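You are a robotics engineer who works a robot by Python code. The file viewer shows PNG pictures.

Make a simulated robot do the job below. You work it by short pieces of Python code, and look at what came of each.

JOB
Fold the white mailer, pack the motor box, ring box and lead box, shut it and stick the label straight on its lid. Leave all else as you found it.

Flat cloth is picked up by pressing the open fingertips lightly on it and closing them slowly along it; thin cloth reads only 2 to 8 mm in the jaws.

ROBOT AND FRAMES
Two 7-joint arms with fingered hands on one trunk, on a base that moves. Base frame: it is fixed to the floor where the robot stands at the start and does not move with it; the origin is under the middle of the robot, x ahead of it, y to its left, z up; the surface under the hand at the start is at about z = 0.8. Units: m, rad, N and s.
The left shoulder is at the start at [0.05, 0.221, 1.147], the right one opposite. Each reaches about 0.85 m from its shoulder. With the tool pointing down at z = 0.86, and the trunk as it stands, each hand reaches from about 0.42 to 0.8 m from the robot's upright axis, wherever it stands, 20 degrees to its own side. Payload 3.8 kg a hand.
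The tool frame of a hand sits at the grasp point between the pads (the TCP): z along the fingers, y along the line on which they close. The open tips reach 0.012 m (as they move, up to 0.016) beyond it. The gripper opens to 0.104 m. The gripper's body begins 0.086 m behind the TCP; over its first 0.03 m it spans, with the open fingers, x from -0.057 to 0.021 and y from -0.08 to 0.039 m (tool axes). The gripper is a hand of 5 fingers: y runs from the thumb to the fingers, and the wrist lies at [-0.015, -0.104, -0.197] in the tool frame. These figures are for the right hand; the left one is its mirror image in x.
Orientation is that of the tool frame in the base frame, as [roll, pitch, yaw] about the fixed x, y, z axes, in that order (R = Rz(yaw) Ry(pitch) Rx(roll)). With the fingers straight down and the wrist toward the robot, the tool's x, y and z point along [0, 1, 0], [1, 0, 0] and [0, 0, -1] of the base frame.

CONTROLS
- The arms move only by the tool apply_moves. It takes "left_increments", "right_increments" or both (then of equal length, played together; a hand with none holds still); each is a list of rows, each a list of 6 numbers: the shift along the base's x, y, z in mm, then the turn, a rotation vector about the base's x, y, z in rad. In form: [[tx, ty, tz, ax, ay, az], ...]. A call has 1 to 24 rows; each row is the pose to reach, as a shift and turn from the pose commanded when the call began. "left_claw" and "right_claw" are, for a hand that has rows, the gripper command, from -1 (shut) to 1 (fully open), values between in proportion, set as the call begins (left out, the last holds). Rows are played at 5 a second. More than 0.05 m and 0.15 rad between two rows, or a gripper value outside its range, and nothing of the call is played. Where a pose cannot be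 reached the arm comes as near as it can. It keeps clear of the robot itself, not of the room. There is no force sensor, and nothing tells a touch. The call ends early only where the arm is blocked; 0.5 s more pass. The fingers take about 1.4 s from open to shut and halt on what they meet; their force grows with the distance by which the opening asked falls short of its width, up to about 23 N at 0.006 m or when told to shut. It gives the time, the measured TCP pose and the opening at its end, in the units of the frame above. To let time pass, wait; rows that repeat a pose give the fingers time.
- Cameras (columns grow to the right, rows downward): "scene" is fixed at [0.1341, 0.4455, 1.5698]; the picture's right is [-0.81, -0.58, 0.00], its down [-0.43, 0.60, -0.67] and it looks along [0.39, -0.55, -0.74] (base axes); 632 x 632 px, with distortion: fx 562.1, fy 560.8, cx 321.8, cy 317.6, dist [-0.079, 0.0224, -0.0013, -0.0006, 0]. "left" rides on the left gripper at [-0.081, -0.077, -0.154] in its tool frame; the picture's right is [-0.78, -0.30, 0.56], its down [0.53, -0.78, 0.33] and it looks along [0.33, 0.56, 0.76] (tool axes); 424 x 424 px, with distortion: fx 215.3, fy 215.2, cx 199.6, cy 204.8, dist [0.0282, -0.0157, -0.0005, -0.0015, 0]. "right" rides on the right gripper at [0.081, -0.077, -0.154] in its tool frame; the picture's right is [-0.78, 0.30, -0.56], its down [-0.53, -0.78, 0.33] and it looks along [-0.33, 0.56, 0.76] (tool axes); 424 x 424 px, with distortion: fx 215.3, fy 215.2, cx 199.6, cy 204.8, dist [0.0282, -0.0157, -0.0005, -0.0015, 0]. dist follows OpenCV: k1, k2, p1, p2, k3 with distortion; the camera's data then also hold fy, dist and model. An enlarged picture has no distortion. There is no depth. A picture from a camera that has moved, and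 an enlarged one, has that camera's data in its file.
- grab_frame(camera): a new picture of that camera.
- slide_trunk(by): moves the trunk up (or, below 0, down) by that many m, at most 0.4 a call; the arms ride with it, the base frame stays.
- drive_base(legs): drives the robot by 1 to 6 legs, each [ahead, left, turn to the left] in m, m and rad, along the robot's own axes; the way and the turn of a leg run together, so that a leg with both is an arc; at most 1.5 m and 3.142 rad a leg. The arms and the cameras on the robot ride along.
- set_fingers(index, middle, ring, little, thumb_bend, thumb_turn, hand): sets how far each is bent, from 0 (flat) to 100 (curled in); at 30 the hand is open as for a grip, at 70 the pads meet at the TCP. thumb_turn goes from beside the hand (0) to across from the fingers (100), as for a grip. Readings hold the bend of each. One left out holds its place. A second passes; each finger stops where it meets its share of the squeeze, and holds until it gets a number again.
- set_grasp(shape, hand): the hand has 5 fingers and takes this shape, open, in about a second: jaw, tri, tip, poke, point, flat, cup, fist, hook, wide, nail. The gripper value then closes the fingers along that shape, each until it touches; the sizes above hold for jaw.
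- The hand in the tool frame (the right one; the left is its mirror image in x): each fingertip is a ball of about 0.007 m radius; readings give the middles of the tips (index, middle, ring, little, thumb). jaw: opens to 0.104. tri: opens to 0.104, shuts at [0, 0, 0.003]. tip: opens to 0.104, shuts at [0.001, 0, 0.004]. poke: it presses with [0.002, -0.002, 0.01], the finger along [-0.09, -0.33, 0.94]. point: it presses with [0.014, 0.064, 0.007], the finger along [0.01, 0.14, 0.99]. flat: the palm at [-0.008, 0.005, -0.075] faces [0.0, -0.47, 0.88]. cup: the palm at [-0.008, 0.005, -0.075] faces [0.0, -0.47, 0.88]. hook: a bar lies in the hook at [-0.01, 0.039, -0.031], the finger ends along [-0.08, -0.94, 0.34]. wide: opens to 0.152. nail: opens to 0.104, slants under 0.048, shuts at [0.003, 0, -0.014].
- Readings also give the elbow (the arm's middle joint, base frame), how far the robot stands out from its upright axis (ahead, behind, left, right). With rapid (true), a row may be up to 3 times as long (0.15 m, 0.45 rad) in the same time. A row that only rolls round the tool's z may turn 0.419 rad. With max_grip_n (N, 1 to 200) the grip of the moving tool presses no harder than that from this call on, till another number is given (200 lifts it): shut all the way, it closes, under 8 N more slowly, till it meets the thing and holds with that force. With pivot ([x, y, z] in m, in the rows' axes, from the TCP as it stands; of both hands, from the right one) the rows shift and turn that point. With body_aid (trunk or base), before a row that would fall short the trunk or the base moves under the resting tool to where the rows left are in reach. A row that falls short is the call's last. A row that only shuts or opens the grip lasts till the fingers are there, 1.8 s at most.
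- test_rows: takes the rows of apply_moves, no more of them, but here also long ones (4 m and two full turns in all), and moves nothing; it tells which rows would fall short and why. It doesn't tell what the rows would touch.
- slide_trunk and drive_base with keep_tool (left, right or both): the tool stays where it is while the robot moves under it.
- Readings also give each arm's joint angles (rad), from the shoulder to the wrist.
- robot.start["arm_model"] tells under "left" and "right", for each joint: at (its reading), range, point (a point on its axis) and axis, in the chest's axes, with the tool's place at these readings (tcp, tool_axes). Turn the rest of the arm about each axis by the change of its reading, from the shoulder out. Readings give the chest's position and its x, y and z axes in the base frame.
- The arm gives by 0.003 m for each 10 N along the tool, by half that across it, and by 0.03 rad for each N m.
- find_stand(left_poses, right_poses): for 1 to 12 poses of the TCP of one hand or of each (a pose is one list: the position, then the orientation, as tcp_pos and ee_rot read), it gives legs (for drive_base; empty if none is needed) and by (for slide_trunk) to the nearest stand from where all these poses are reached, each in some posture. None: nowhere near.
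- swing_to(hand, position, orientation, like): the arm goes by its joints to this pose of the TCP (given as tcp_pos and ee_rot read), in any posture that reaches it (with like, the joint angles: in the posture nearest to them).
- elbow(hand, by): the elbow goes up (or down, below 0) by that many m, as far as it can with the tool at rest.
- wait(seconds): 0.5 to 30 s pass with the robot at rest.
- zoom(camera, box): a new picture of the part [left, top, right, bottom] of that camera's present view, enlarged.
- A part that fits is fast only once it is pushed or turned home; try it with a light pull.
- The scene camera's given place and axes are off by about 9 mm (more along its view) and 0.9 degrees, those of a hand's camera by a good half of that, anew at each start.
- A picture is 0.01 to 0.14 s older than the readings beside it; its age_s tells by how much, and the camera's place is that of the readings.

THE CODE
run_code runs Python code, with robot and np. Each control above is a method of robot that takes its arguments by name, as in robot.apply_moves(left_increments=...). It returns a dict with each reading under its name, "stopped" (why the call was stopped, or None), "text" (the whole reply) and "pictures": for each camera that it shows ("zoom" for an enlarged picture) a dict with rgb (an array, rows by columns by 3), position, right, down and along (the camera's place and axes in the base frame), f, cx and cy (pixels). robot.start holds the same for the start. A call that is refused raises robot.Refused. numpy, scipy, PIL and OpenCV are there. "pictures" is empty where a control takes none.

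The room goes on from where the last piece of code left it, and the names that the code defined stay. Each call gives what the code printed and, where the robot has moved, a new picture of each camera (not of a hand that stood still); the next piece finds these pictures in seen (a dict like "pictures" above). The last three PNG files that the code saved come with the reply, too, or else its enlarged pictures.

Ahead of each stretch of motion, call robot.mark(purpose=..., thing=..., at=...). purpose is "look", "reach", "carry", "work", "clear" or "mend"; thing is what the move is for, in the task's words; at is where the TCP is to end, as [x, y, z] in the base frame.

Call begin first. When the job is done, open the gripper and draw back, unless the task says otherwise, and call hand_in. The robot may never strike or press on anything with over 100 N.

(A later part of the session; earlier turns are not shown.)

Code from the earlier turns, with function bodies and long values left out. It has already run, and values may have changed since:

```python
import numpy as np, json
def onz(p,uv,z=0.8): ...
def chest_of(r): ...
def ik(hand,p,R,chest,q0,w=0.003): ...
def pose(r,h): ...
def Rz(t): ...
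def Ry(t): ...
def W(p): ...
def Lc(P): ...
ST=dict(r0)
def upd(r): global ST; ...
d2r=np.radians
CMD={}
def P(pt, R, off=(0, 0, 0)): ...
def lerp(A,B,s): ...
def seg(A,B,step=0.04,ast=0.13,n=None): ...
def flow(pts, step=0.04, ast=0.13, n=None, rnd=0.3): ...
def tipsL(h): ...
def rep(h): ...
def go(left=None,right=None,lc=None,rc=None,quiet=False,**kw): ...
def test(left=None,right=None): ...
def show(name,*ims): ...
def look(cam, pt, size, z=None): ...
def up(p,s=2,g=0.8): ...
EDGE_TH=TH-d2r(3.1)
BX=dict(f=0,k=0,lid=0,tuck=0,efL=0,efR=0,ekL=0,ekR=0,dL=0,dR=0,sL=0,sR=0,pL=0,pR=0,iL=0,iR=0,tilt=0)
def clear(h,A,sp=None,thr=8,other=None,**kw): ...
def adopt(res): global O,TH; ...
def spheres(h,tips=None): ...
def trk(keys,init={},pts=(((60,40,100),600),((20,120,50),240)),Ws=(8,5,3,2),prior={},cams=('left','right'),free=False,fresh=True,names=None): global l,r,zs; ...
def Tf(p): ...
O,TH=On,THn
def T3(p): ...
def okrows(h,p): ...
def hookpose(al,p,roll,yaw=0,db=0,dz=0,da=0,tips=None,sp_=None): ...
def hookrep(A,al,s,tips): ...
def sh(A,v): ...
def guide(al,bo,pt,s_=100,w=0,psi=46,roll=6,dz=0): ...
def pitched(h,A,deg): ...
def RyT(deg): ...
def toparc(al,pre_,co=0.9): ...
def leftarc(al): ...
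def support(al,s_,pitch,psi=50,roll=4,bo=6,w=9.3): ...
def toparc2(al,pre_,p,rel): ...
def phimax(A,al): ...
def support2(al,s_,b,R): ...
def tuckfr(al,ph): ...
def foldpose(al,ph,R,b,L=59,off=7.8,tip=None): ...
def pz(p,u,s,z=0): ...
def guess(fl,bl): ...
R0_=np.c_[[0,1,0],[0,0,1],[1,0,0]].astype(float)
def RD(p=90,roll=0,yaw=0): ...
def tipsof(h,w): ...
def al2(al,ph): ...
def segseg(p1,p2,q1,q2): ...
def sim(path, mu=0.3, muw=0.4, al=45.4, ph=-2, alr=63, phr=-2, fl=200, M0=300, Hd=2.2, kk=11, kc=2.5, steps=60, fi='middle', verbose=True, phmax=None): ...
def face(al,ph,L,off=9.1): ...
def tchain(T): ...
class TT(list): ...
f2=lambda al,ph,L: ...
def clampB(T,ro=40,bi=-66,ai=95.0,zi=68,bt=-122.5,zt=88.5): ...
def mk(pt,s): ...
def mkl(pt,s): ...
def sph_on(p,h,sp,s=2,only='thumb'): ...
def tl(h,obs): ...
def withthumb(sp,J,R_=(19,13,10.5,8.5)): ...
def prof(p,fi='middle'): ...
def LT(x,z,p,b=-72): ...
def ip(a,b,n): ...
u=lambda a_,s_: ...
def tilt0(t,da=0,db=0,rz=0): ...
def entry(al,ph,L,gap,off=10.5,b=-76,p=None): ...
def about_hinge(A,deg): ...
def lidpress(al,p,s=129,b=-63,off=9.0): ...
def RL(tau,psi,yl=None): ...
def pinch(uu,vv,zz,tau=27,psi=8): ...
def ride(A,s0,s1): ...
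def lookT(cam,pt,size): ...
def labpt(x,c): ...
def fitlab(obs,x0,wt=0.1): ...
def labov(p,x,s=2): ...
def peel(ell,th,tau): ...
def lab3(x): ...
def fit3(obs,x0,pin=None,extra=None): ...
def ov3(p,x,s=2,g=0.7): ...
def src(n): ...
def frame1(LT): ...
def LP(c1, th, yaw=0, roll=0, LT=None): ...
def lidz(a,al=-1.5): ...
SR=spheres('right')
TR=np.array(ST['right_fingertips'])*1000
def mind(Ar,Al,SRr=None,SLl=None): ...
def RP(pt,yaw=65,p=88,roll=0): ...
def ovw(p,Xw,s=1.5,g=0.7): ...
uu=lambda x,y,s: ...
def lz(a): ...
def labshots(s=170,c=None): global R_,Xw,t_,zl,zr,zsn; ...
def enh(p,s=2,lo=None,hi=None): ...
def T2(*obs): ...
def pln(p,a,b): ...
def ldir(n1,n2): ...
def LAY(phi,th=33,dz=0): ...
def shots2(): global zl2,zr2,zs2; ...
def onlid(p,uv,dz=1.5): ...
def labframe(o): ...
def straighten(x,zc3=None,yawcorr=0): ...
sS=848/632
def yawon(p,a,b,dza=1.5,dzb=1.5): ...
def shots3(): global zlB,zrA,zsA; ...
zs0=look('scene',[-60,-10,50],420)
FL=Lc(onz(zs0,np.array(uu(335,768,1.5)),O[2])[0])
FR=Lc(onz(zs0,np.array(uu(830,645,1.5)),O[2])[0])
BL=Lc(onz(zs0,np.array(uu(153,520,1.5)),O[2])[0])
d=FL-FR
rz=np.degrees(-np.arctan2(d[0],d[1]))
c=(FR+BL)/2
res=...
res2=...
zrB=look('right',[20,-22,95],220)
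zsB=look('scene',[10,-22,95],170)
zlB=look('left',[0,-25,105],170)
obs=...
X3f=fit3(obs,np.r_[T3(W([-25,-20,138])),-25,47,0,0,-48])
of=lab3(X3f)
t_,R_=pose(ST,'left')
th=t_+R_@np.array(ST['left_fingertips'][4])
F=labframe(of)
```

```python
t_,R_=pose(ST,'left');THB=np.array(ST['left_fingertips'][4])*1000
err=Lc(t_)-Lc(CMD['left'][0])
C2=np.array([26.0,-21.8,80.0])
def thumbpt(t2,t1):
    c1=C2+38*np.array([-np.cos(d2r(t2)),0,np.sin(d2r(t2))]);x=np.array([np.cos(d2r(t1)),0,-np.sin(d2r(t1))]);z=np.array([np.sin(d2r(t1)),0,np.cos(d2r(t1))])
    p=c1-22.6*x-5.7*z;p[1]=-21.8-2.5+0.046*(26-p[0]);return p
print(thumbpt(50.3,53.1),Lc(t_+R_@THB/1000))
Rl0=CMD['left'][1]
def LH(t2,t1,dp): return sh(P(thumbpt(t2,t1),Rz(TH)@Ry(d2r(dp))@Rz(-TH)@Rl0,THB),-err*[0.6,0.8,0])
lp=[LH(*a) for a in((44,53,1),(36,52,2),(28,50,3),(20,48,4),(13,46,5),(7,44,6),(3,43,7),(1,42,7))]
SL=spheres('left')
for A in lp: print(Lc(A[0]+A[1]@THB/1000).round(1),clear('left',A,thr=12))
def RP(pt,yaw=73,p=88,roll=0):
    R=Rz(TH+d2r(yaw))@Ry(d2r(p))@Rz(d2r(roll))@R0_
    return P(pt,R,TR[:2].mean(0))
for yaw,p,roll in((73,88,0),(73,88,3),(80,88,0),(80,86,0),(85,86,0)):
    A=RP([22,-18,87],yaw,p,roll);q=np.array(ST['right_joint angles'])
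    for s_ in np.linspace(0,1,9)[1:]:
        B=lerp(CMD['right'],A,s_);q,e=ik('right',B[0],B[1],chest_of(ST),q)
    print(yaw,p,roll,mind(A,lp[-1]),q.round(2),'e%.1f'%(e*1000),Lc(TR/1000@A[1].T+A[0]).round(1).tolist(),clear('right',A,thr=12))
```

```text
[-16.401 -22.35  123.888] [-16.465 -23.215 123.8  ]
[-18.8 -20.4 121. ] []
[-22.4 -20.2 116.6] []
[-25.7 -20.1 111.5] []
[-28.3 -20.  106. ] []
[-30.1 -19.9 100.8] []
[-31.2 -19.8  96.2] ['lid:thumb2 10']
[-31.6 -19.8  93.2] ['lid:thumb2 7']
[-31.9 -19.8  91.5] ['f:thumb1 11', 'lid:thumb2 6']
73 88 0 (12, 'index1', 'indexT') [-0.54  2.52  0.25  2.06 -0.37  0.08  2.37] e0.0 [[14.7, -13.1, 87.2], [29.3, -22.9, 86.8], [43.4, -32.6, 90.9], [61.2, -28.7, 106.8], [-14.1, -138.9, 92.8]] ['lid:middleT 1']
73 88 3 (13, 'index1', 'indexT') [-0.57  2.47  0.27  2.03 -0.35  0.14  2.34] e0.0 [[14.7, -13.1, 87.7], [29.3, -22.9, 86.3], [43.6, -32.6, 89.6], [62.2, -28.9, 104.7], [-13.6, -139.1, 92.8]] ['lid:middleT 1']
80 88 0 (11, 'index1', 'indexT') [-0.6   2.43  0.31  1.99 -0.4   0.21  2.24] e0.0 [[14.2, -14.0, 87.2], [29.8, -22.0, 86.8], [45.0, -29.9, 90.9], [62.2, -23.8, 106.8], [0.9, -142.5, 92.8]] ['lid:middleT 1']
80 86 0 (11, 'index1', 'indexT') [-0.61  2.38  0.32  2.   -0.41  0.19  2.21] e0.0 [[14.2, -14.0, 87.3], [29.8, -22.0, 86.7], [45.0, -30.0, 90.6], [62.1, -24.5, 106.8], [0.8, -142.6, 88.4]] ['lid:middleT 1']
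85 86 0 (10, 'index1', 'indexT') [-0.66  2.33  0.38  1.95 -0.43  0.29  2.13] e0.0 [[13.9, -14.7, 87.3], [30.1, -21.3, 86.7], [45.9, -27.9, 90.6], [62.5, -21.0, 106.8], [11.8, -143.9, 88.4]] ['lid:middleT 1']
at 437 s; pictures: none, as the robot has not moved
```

```python
AR=RP([23,-17,86],76,88,0.5)
pre=sh(AR,[6,-2,24])
rp=flow([CMD['right'],pre],step=0.035,ast=0.12)+[sh(AR,[2,0,13]),sh(AR,[0,0,6]),sh(AR,[0,0,2]),AR]
print(len(rp),okrows('right',rp),okrows('left',lp))
lpp=lp+[lp[-1]]*(len(rp)-len(lp))
for A,B in zip(rp,lpp): print(Lc(A[0]+A[1]@TR[1]/1000).round(0),Lc(A[0]+A[1]@TR[4]/1000).round(0),mind(A,B),clear('right',A,thr=12))
test(left=lpp,right=rp)
```

```text
13 True True
[192. -52. 124.] [  88. -117.  147.] (112, 'thumbT', 'index2') []
[174. -48. 123.] [  75. -122.  142.] (109, 'thumbT', 'index2') []
[155. -44. 122.] [  63. -126.  137.] (106, 'thumbT', 'index2') []
[136. -40. 121.] [  52. -130.  132.] (103, 'thumbT', 'index1') []
[117. -36. 119.] [  41. -133.  128.] (100, 'thumb2', 'index1') []
[ 97. -33. 117.] [  30. -136.  124.] (84, 'indexT', 'indexT') []
[ 77. -29. 115.] [  19. -139.  121.] (63, 'indexT', 'indexT') []
[ 57. -26. 112.] [   9. -141.  118.] (42, 'indexT', 'indexT') []
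[ 37. -23. 110.] [  -1. -142.  116.] (21, 'index2', 'indexT') []
[ 33. -21.  99.] [  -5. -140.  105.] (17, 'index2', 'indexT') []
[ 31. -21.  92.] [  -7. -140.   98.] (14, 'index1', 'indexT') ['lid:middleT 6']
[ 31. -21.  88.] [  -7. -140.   94.] (13, 'index1', 'indexT') ['lid:middleT 2']
[ 31. -21.  86.] [  -7. -140.   92.] (13, 'index1', 'indexT') ['lid:middleT -0']
every row is in reach
left fingertips at the last pose, as now bent (base frame): [[0.245, -0.472, 0.909], [0.249, -0.455, 0.912], [0.193, -0.43, 0.931], [0.188, -0.419, 0.936], [0.234, -0.456, 0.891]]
right fingertips at the last pose, as now bent (base frame): [[0.277, -0.477, 0.883], [0.284, -0.493, 0.883], [0.291, -0.51, 0.887], [0.308, -0.515, 0.903], [0.185, -0.568, 0.889]]
at 437 s; pictures: scene
```

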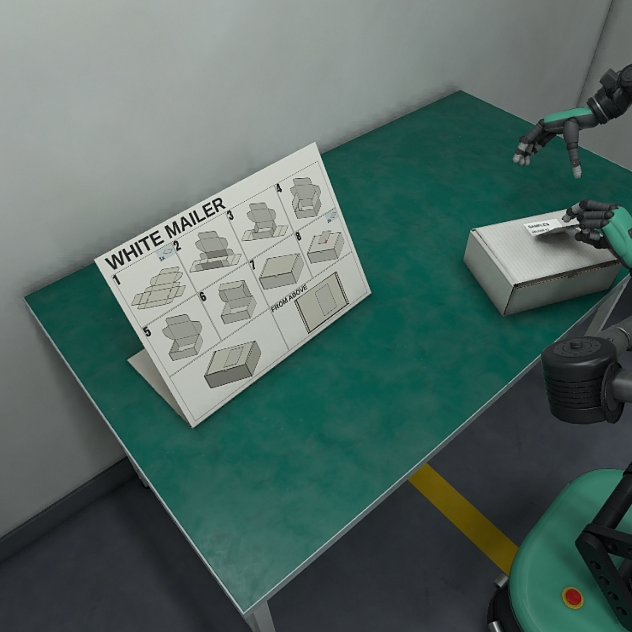

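```python
AR=RP([23,-17,87.3],76,88,0.5)
pre=sh(AR,[6,-2,23])
rp=flow([CMD['right'],pre],step=0.035,ast=0.12)+[sh(AR,[2,0,12]),sh(AR,[0,0,5]),sh(AR,[0,0,2]),AR]
robot.mark(purpose='mend',thing='label',at=[float(x) for x in AR[0]])
go(left=lp,right=rp)
def shots4():
    global zrB,zsB,zlB
    zrB=look('right',[10,-22,85],200);zsB=look('scene',[0,-22,85],190);zlB=look('left',[0,-25,88],150)
    show('a',up(zrB,2,1.1),up(zsB,848/632,1.1));show('b',up(zlB,2,0.7));print(tipsL('left').round(1)[[0,1,4]].tolist(),tipsL('right').round(1).tolist())
shots4()
```

```text
TEXT ["left joints allow a turn about the tool's z of: [4.189, -1.222]", "right joints allow a turn about the tool's z of: [0.0, -1.571]"]
left tcp [-27.1 -21.3 102.4] err [-0.3 -1.  -1.3] rot [ 7.  3. -4.] w 0.0109 bend [66.0, 66.0, 95.0, 96.0, 66.0, 100.0] q [1.077, 0.162, -1.745, 1.822, -0.747, -1.689, 1.443]
right tcp [  6.6 -63.6  89.9] err [-1.7  0.6  0.5] rot [ 11. -15.  -3.] w 0.1153 bend [35.0, 39.0, 44.0, 36.0, 1.0, 98.0] q [-0.567, 2.48, 0.274, 2.035, -0.333, 0.115, 2.267]
[[-13.9, -26.3, 109.2], [-21.1, -11.3, 112.1], [-33.5, -19.9, 89.6]] [[14.0, -11.9, 88.9], [29.0, -20.9, 88.4], [43.5, -29.9, 92.4], [61.0, -25.4, 108.5], [-8.6, -139.1, 92.6]]
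at 440 s; pictures: scene, right, left, a.png, b.png
```

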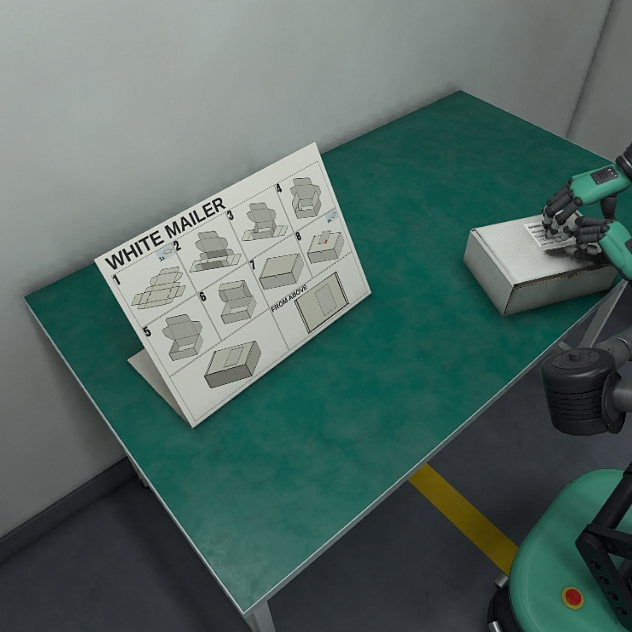

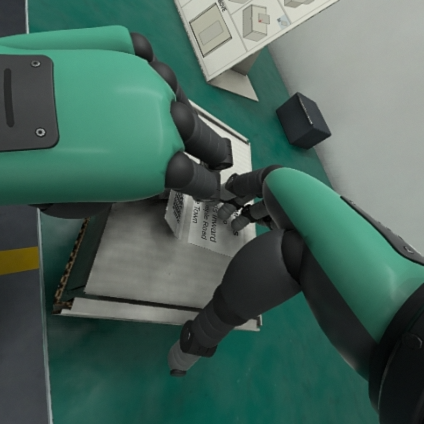

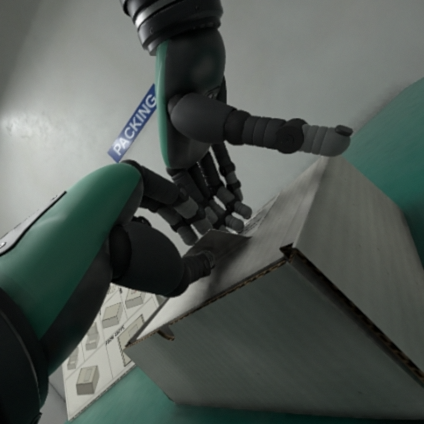

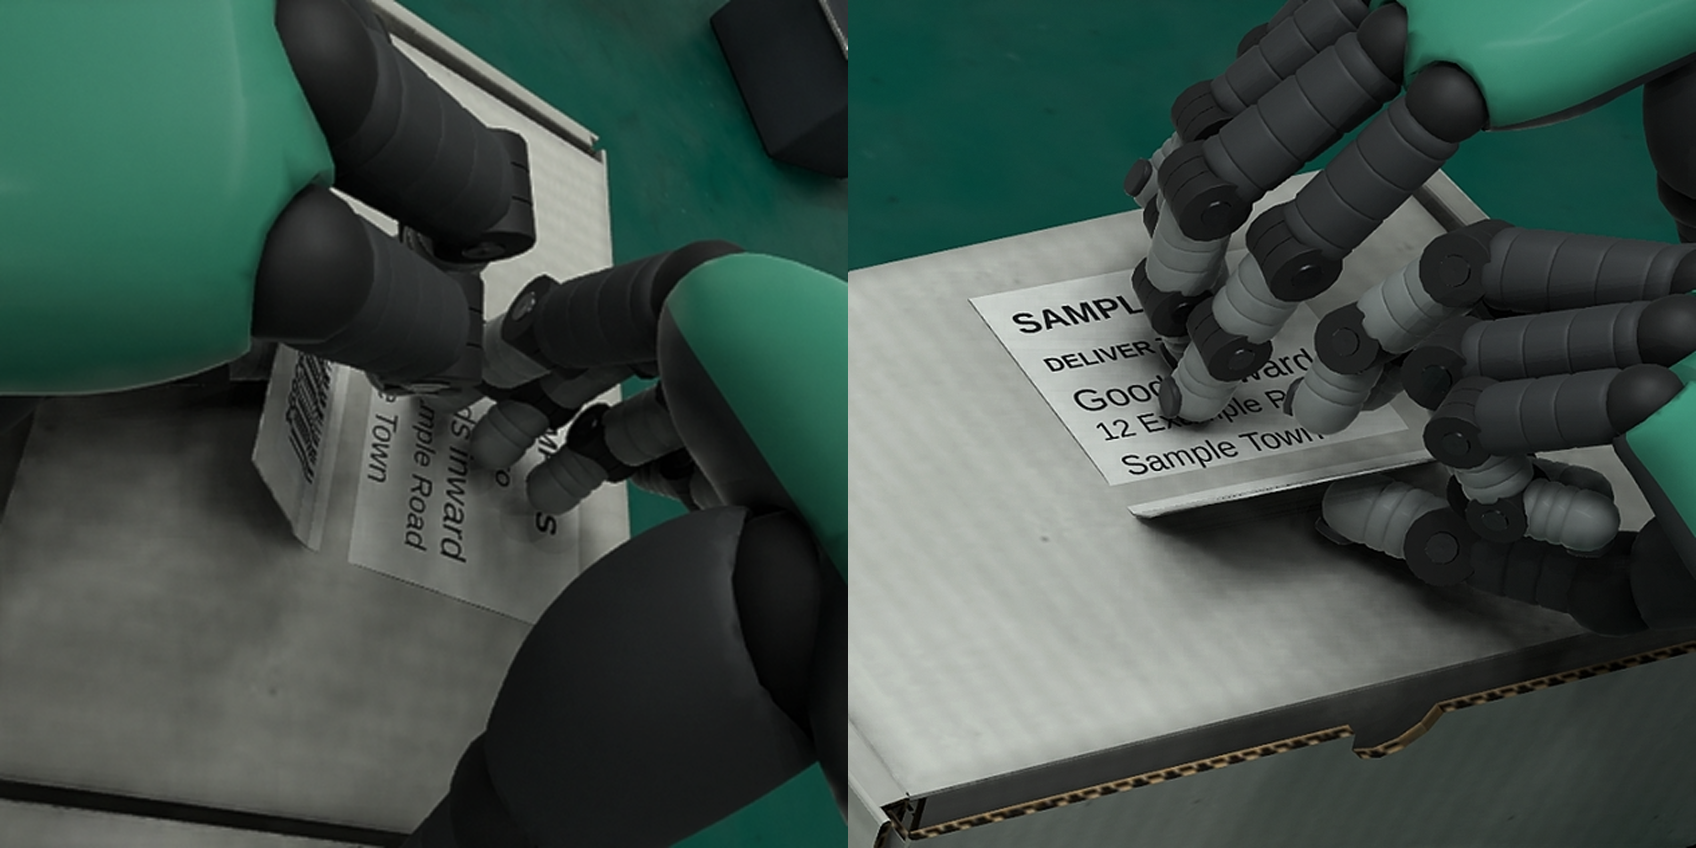

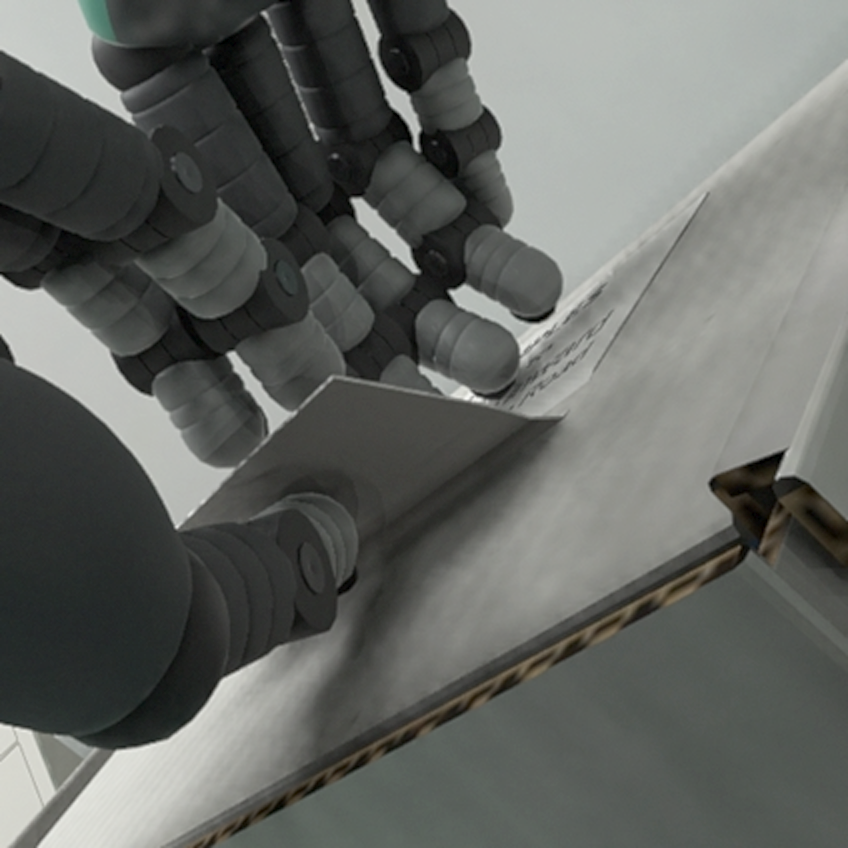

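```python
A0=CMD['left'];B=sh(CMD['right'],[0,0,-1.5])
lp2=[A0]+[sh(A0,[-s,-0.15*s,0.15*s]) for s in(2,5,8,11)]
robot.mark(purpose='mend',thing='label',at=[float(x) for x in lp2[-1][0]])
go(left=lp2,right=[B])
shots4()
```

```text
TEXT ["left joints allow a turn about the tool's z of: [4.189, -1.047]", "right joints allow a turn about the tool's z of: [0.0, -1.571]"]
left tcp [-37.1 -23.6 103.5] err [ 0.7 -1.7 -1.8] rot [ 6.  4. -3.] w 0.0098 bend [66.0, 66.0, 95.0, 96.0, 67.0, 100.0] q [1.054, 0.171, -1.742, 1.854, -0.771, -1.703, 1.419]
right tcp [  8.3 -62.6  88.9] err [-0.   1.6  1. ] rot [ 15. -18.  -1.] w 0.1154 bend [35.0, 37.0, 44.0, 36.0, 1.0, 98.0] q [-0.571, 2.473, 0.278, 2.037, -0.337, 0.112, 2.264]
[[-23.9, -28.6, 110.3], [-31.1, -13.6, 113.2], [-41.6, -23.9, 91.1]] [[15.5, -10.9, 88.1], [32.0, -16.7, 89.0], [45.1, -28.9, 91.7], [62.6, -24.4, 107.8], [-6.8, -138.2, 91.3]]
at 442 s; pictures: scene, left, a.png, b.png
```

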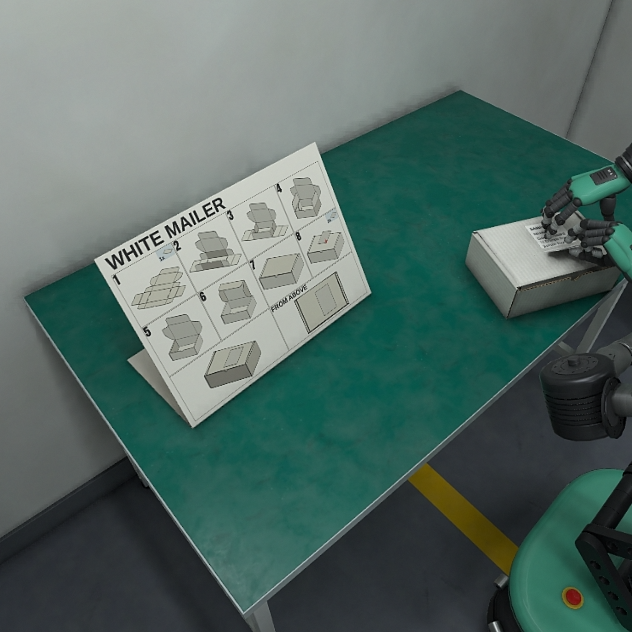

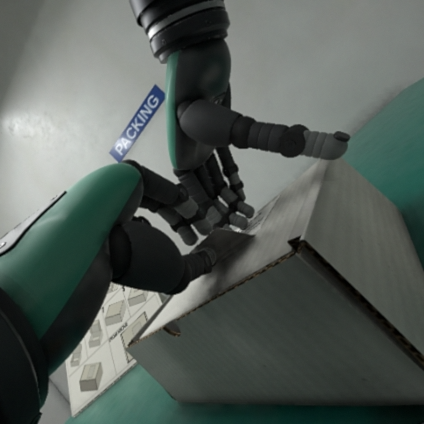

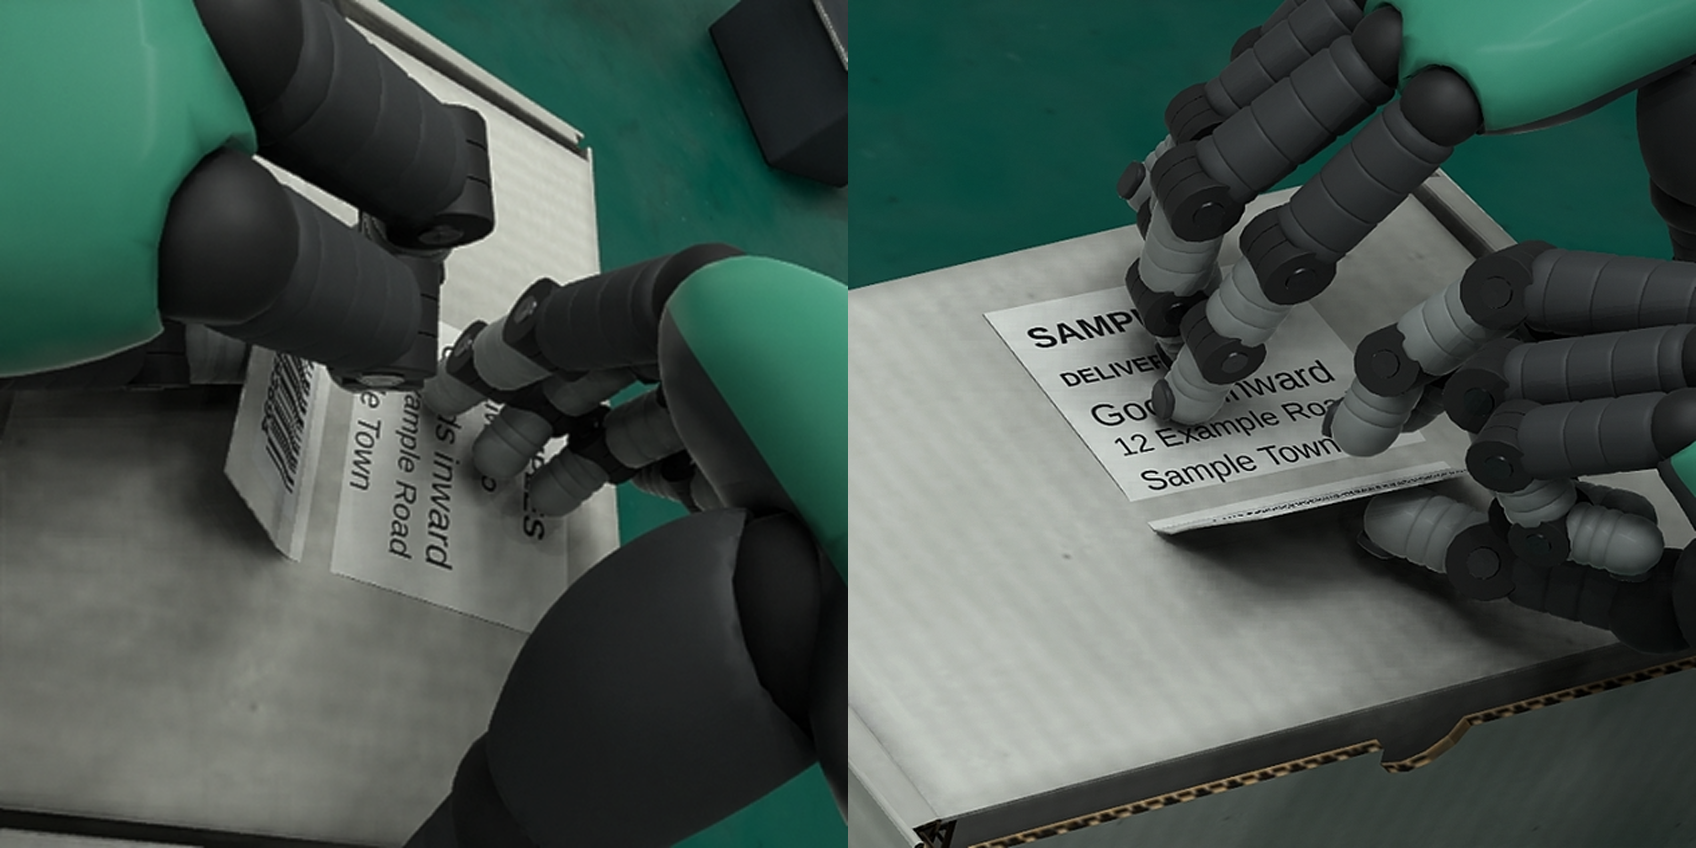

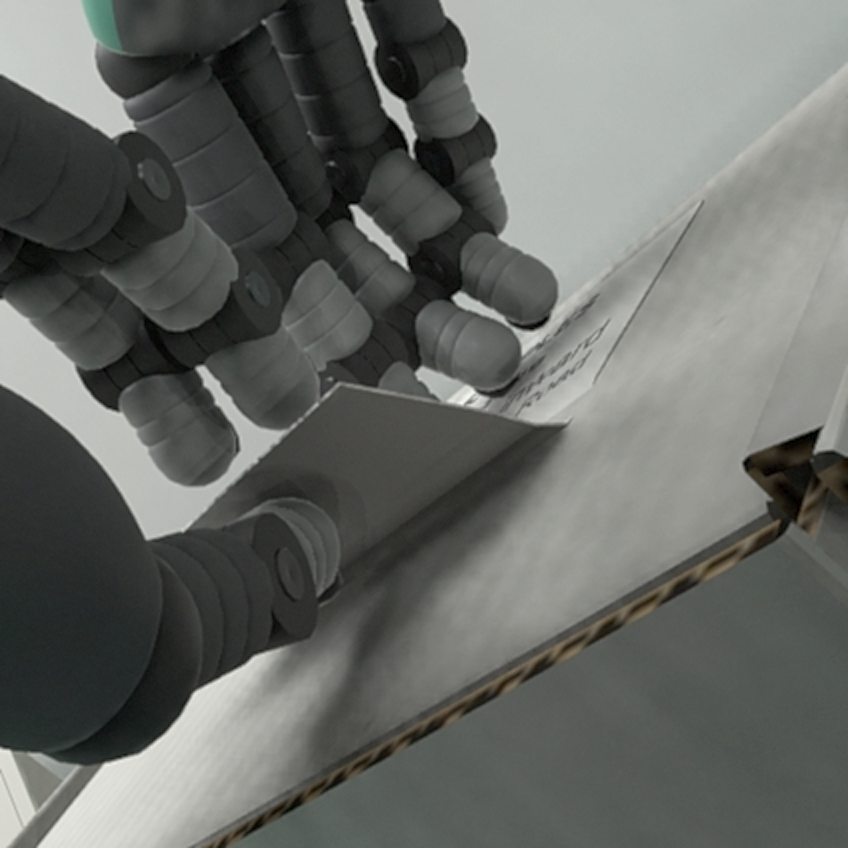

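```python
res=trk(['lid','k'],init=dict(da=-6,db=-1),pts=(((-10,0,50),400),((0,100,50),220)),Ws=(8,5,3,2),free=False)
adopt(res);print(Tf(O[:2]),np.degrees(TH-EDGE_TH));rep('right');rep('left')
SL=spheres('left')
print(tipsL('right').round(1).tolist(),tipsL('left').round(1).tolist())
for yaw,p in((76,80),(76,76),(76,72),(82,76)):
    A=RP([28,-16,86],yaw,p,0.5);q=np.array(ST['right_joint angles'])
    for s_ in np.linspace(0,1,4)[1:]:
        B=lerp(CMD['right'],A,s_);q,e=ik('right',B[0],B[1],chest_of(ST),q)
    print(yaw,p,mind(A,CMD['left']),q.round(2),'e%.1f'%(e*1000),Lc(TR/1000@A[1].T+A[0]).round(1).tolist(),clear('right',A,sp=SR,thr=12))
```

```text
{'da': -5.6, 'db': -1.4, 'dz': 0.0, 'rx': 0.0, 'ry': 0.0, 'rz': 1.0, 'lid': 93.1, 'k': 86.0} off [-1.5  0.5 -0.1 -0.   0.1  1.6] n 125 med 0.21 inl 1.00
O [ 0.267 -0.456  0.799] TH -34.29 edge a -120.2
[120.223  36.382] -22.073572092299262
right tcp [ 12.8 -61.5  88.9] err [0.  1.6 1. ] rot [ 14. -18.  -1.] w 0.1154 bend [35.0, 37.0, 44.0, 36.0, 1.0, 98.0] q [-0.571, 2.473, 0.278, 2.037, -0.337, 0.112, 2.264]
left tcp [-31.9 -21.6 103.5] err [ 0.7 -1.7 -1.8] rot [ 6.  4. -3.] w 0.0098 bend [66.0, 66.0, 95.0, 96.0, 67.0, 100.0] q [1.054, 0.171, -1.742, 1.854, -0.771, -1.703, 1.419]
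[[21.0, -9.9, 88.1], [37.3, -16.0, 89.0], [50.2, -28.4, 91.7], [67.8, -24.2, 107.8], [-3.6, -136.7, 91.3]] [[-18.8, -26.9, 110.3], [-25.7, -11.7, 113.2], [-85.7, -22.6, 131.5], [-95.7, -16.2, 136.4], [-36.4, -21.9, 91.1]]
76 80 (20, 'index0', 'index2') [-0.66  2.26  0.34  2.05 -0.41  0.09  2.15] e0.0 [[20.4, -11.6, 86.7], [35.6, -20.4, 85.3], [50.0, -29.9, 88.6], [67.2, -27.3, 105.4], [-1.6, -138.3, 74.2]] ['lid:middleT -3', 'sR:thumb2 6', 'pR:thumb2 8']
76 76 (19, 'index0', 'index2') [-0.72  2.16  0.4   2.06 -0.45  0.08  2.09] e0.0 [[20.4, -11.6, 86.8], [35.6, -20.4, 85.2], [50.0, -30.0, 88.0], [66.9, -28.6, 105.3], [-1.3, -137.2, 65.5]] ['lid:middleT -3', 'efR:thumbT 10', 'ekR:thumbT 11', 'sR:thumb2 5', 'pR:thumb2 7']
76 72 (18, 'index0', 'index2') [-0.82  2.04  0.5   2.06 -0.48  0.07  2.03] e0.0 [[20.4, -11.7, 87.0], [35.6, -20.3, 85.0], [50.0, -30.1, 87.4], [66.6, -29.9, 105.0], [-0.9, -135.5, 56.8]] ['lid:middleT -4', 'efR:thumbT 9', 'ekR:thumbT 10', 'sR:thumbT 4', 'pR:thumb1 6', 'iR:thumbT 11']
82 76 (20, 'index1', 'indexT') [-0.8   2.11  0.5   1.98 -0.43  0.22  1.97] e0.0 [[20.0, -12.4, 86.8], [36.0, -19.6, 85.2], [51.3, -27.6, 88.0], [68.0, -24.4, 105.3], [11.5, -139.6, 65.5]] ['lid:middleT -3', 'ekR:thumbT 11', 'sR:thumb2 8', 'pR:thumb2 9']
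at 442 s; pictures: a.png, b.png
```

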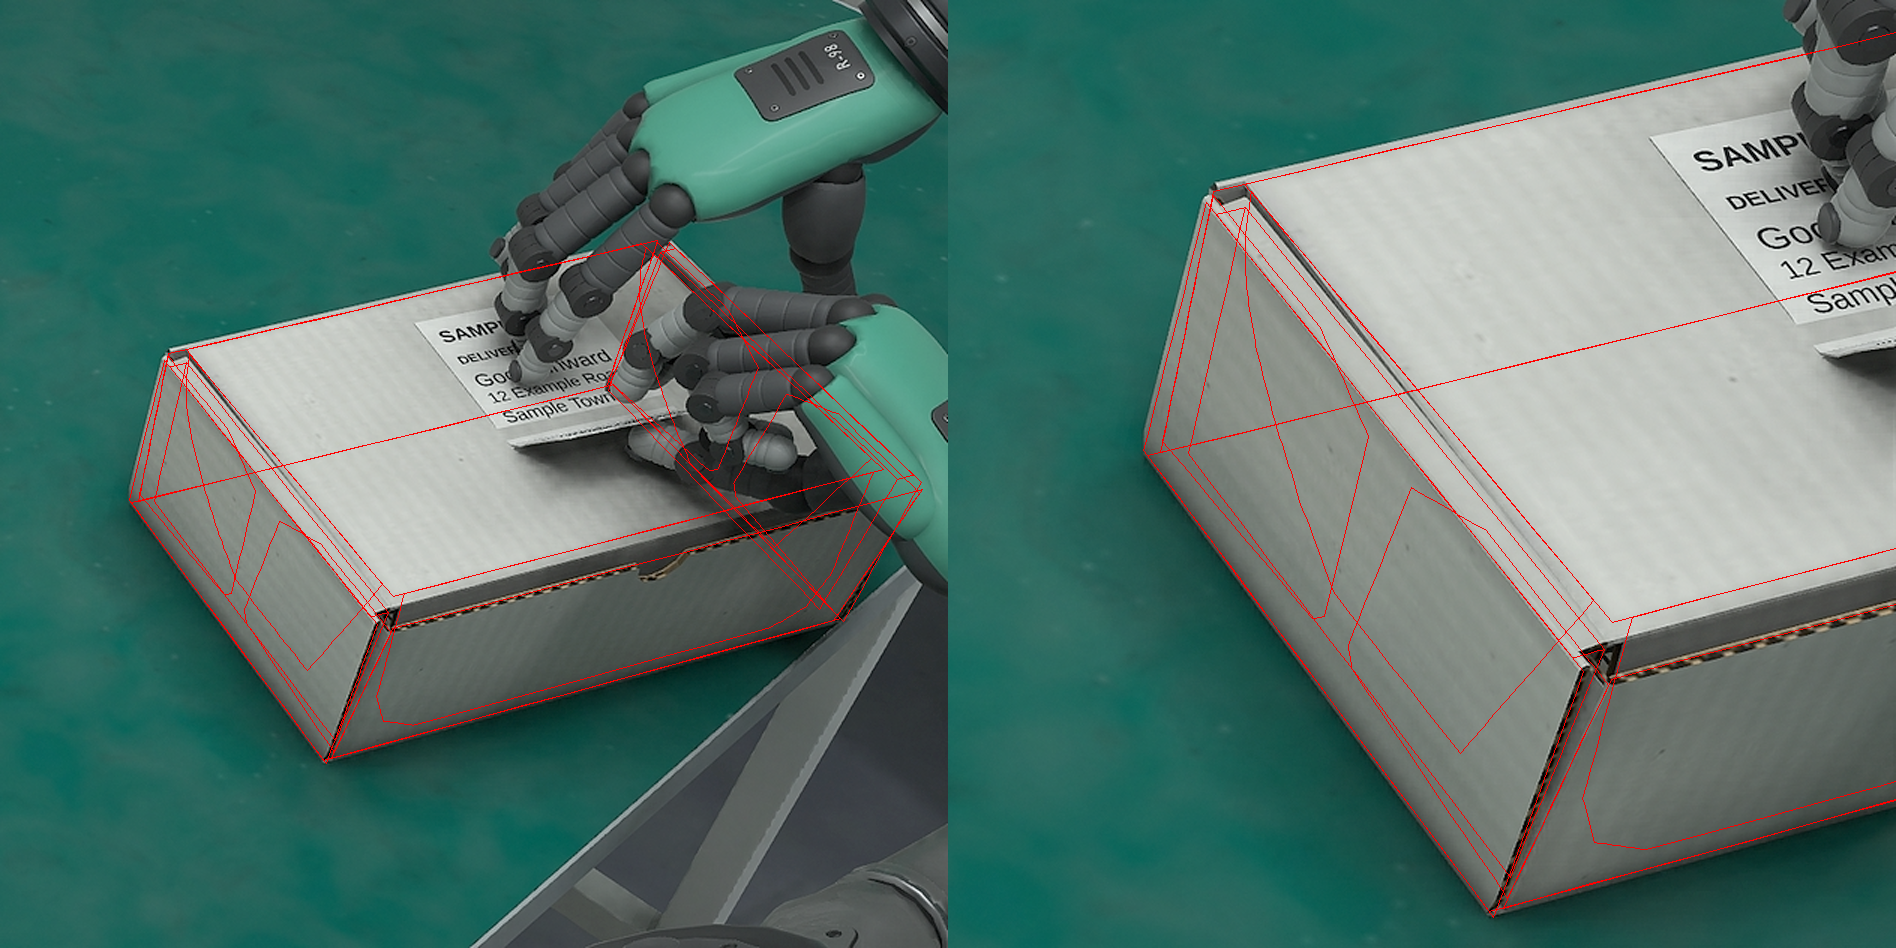

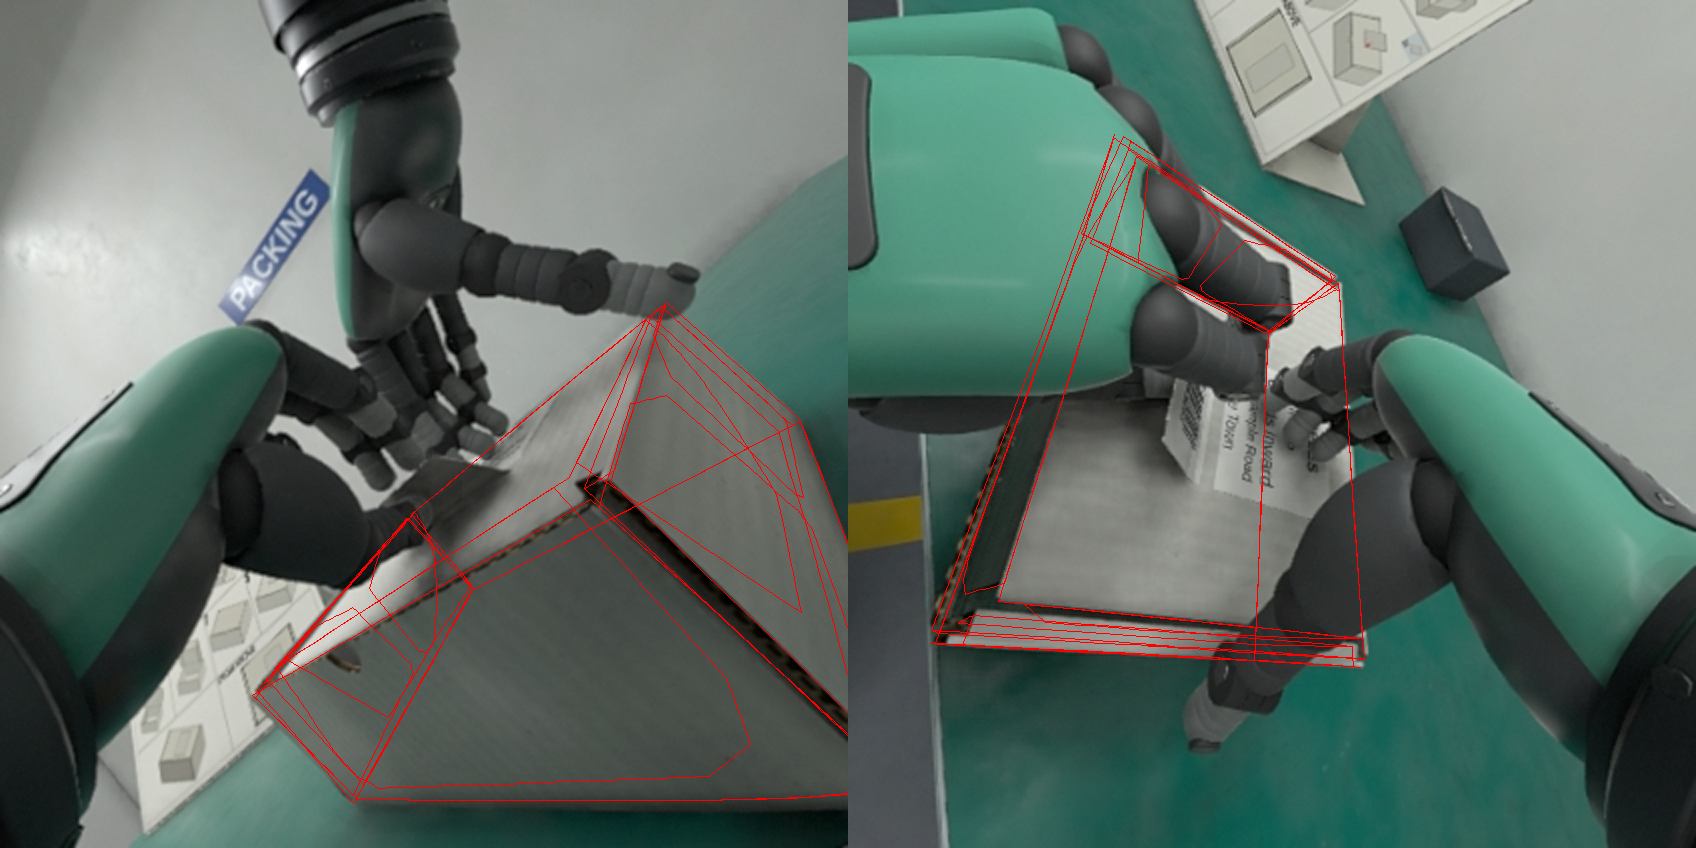

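```python
res=trk(['lid','k'],init=dict(lid=97,k=85.2),Ws=(3,2),free=False,fresh=False)
BX.update(lid=96.8,k=85.3)
m=Lc(CMD['right'][0]+CMD['right'][1]@TR[:2].mean(0)/1000);print(m)
A=RP([m[0],m[1]-1,84.0],76,76,-3.5)
print(Lc(TR/1000@A[1].T+A[0]).round(1).tolist(),clear('right',A,sp=SR,thr=12),mind(A,CMD['left']))
rp=seg(CMD['right'],A,ast=0.08)
robot.mark(purpose='mend',thing='label',at=[float(x) for x in A[0]])
go(right=rp)
r_=upd(robot.set_fingers(index=52,middle=52,hand='left'));rep('left')
shots4()
```

```text
{'da': -0.1, 'db': 0.1, 'dz': 0.0, 'rx': 0.0, 'ry': 0.0, 'rz': 0.0, 'lid': 95.9, 'k': 86.3} off [-1.5  0.5 -0.1 -0.   0.7  0.6] n 127 med 0.20 inl 1.00
[ 28.323 -16.097  85.8  ]
[[20.8, -12.6, 84.3], [35.8, -21.6, 83.7], [49.9, -31.4, 87.7], [65.6, -30.0, 106.0], [-1.7, -138.1, 63.5]] ['lid:middleT -2', 'efR:thumb2 11', 'sR:thumb2 6', 'pR:thumb2 7'] (15, 'index0', 'index2')
TEXT ["right joints allow a turn about the tool's z of: [2.443, -2.443]"]
right tcp [ 14.  -64.5  76.6] err [ 0.5 -1.   1.1] rot [  8. -14.  -1.] w 0.1157 bend [35.0, 34.0, 44.0, 36.0, 1.0, 98.0] q [-0.681, 2.199, 0.34, 2.108, -0.473, -0.051, 2.096]
left tcp [-34.6 -21.3 105.8] err [-2.  -1.3  0.5] rot [ 7.  3. -2.] w 0.0288 bend [52.0, 52.0, 95.0, 96.0, 67.0, 100.0] q [1.054, 0.173, -1.742, 1.857, -0.773, -1.707, 1.415]
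[[-12.5, -23.0, 128.0], [-19.5, -7.8, 130.8], [-39.8, -21.3, 93.4]] [[21.0, -13.2, 86.0], [40.0, -16.2, 88.1], [50.1, -32.1, 89.7], [65.5, -30.8, 108.3], [-2.4, -139.3, 64.8]]
at 444 s; pictures: scene, right, left, a.png, b.png
```

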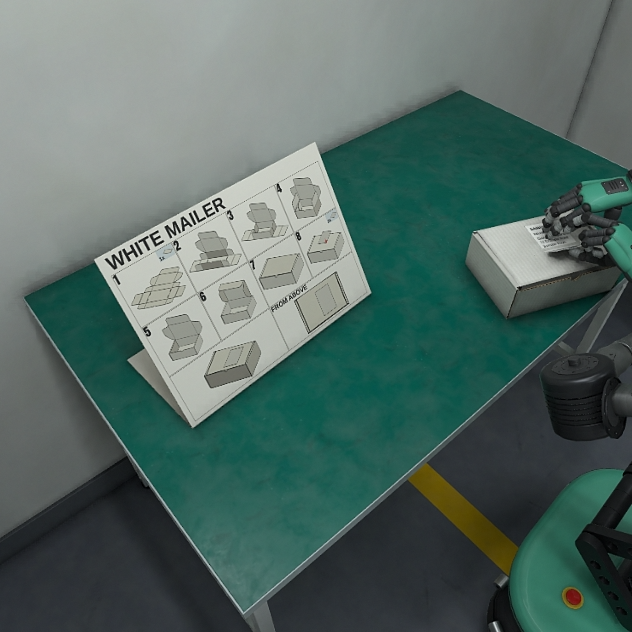

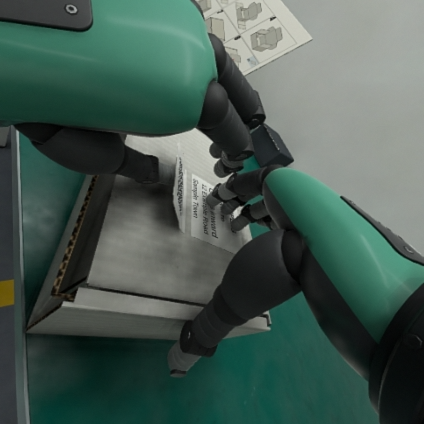

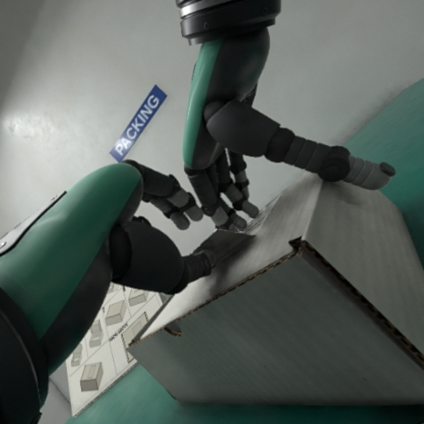

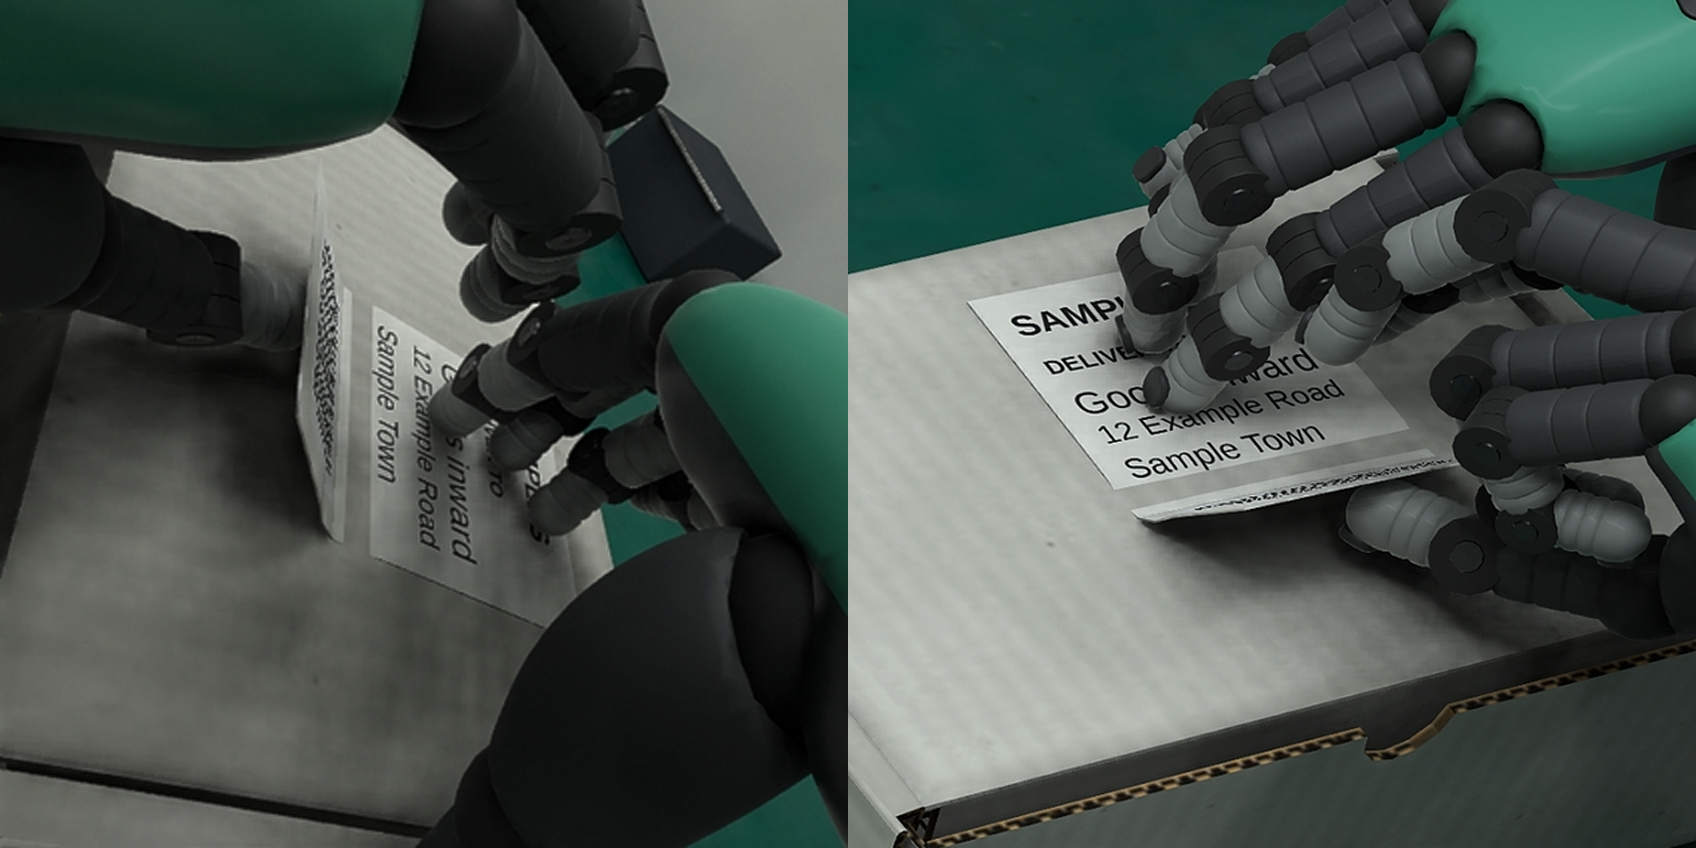

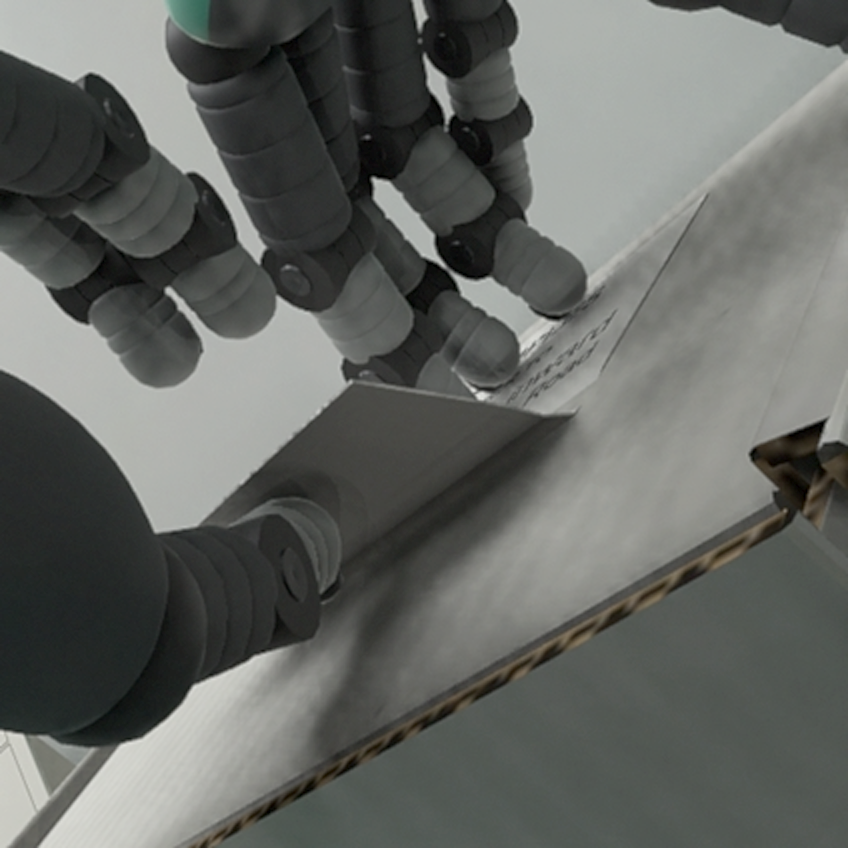

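```python
A0=CMD['left']
lp2=[sh(A0,[-s,-0.1*s,0.15*s]) for s in(3,6,9,11)]
robot.mark(purpose='mend',thing='label',at=[float(x) for x in lp2[-1][0]])
go(left=lp2);rep('right')
shots4()
```

```text
TEXT ["left joints allow a turn about the tool's z of: [4.189, -1.047]"]
left tcp [-45.1 -20.4 108.4] err [-1.5  0.6  1.4] rot [ 5.  3. -5.] w 0.0285 bend [52.0, 52.0, 95.0, 96.0, 67.0, 100.0] q [0.993, 0.195, -1.707, 1.899, -0.831, -1.696, 1.367]
right tcp [ 13.1 -64.3  75. ] err [-0.5 -0.8 -0.5] rot [ 10. -15.  -0.] w 0.1156 bend [35.0, 34.0, 44.0, 36.0, 1.0, 98.0] q [-0.681, 2.199, 0.34, 2.11, -0.473, -0.049, 2.096]
[[-23.0, -22.2, 130.6], [-30.0, -7.0, 133.3], [-50.3, -20.5, 96.0]] [[21.3, -13.6, 85.2], [38.9, -16.5, 87.4], [49.2, -32.3, 88.0], [64.7, -31.1, 106.6], [-3.1, -139.6, 62.9]]
at 445 s; pictures: scene, left, a.png, b.png
```

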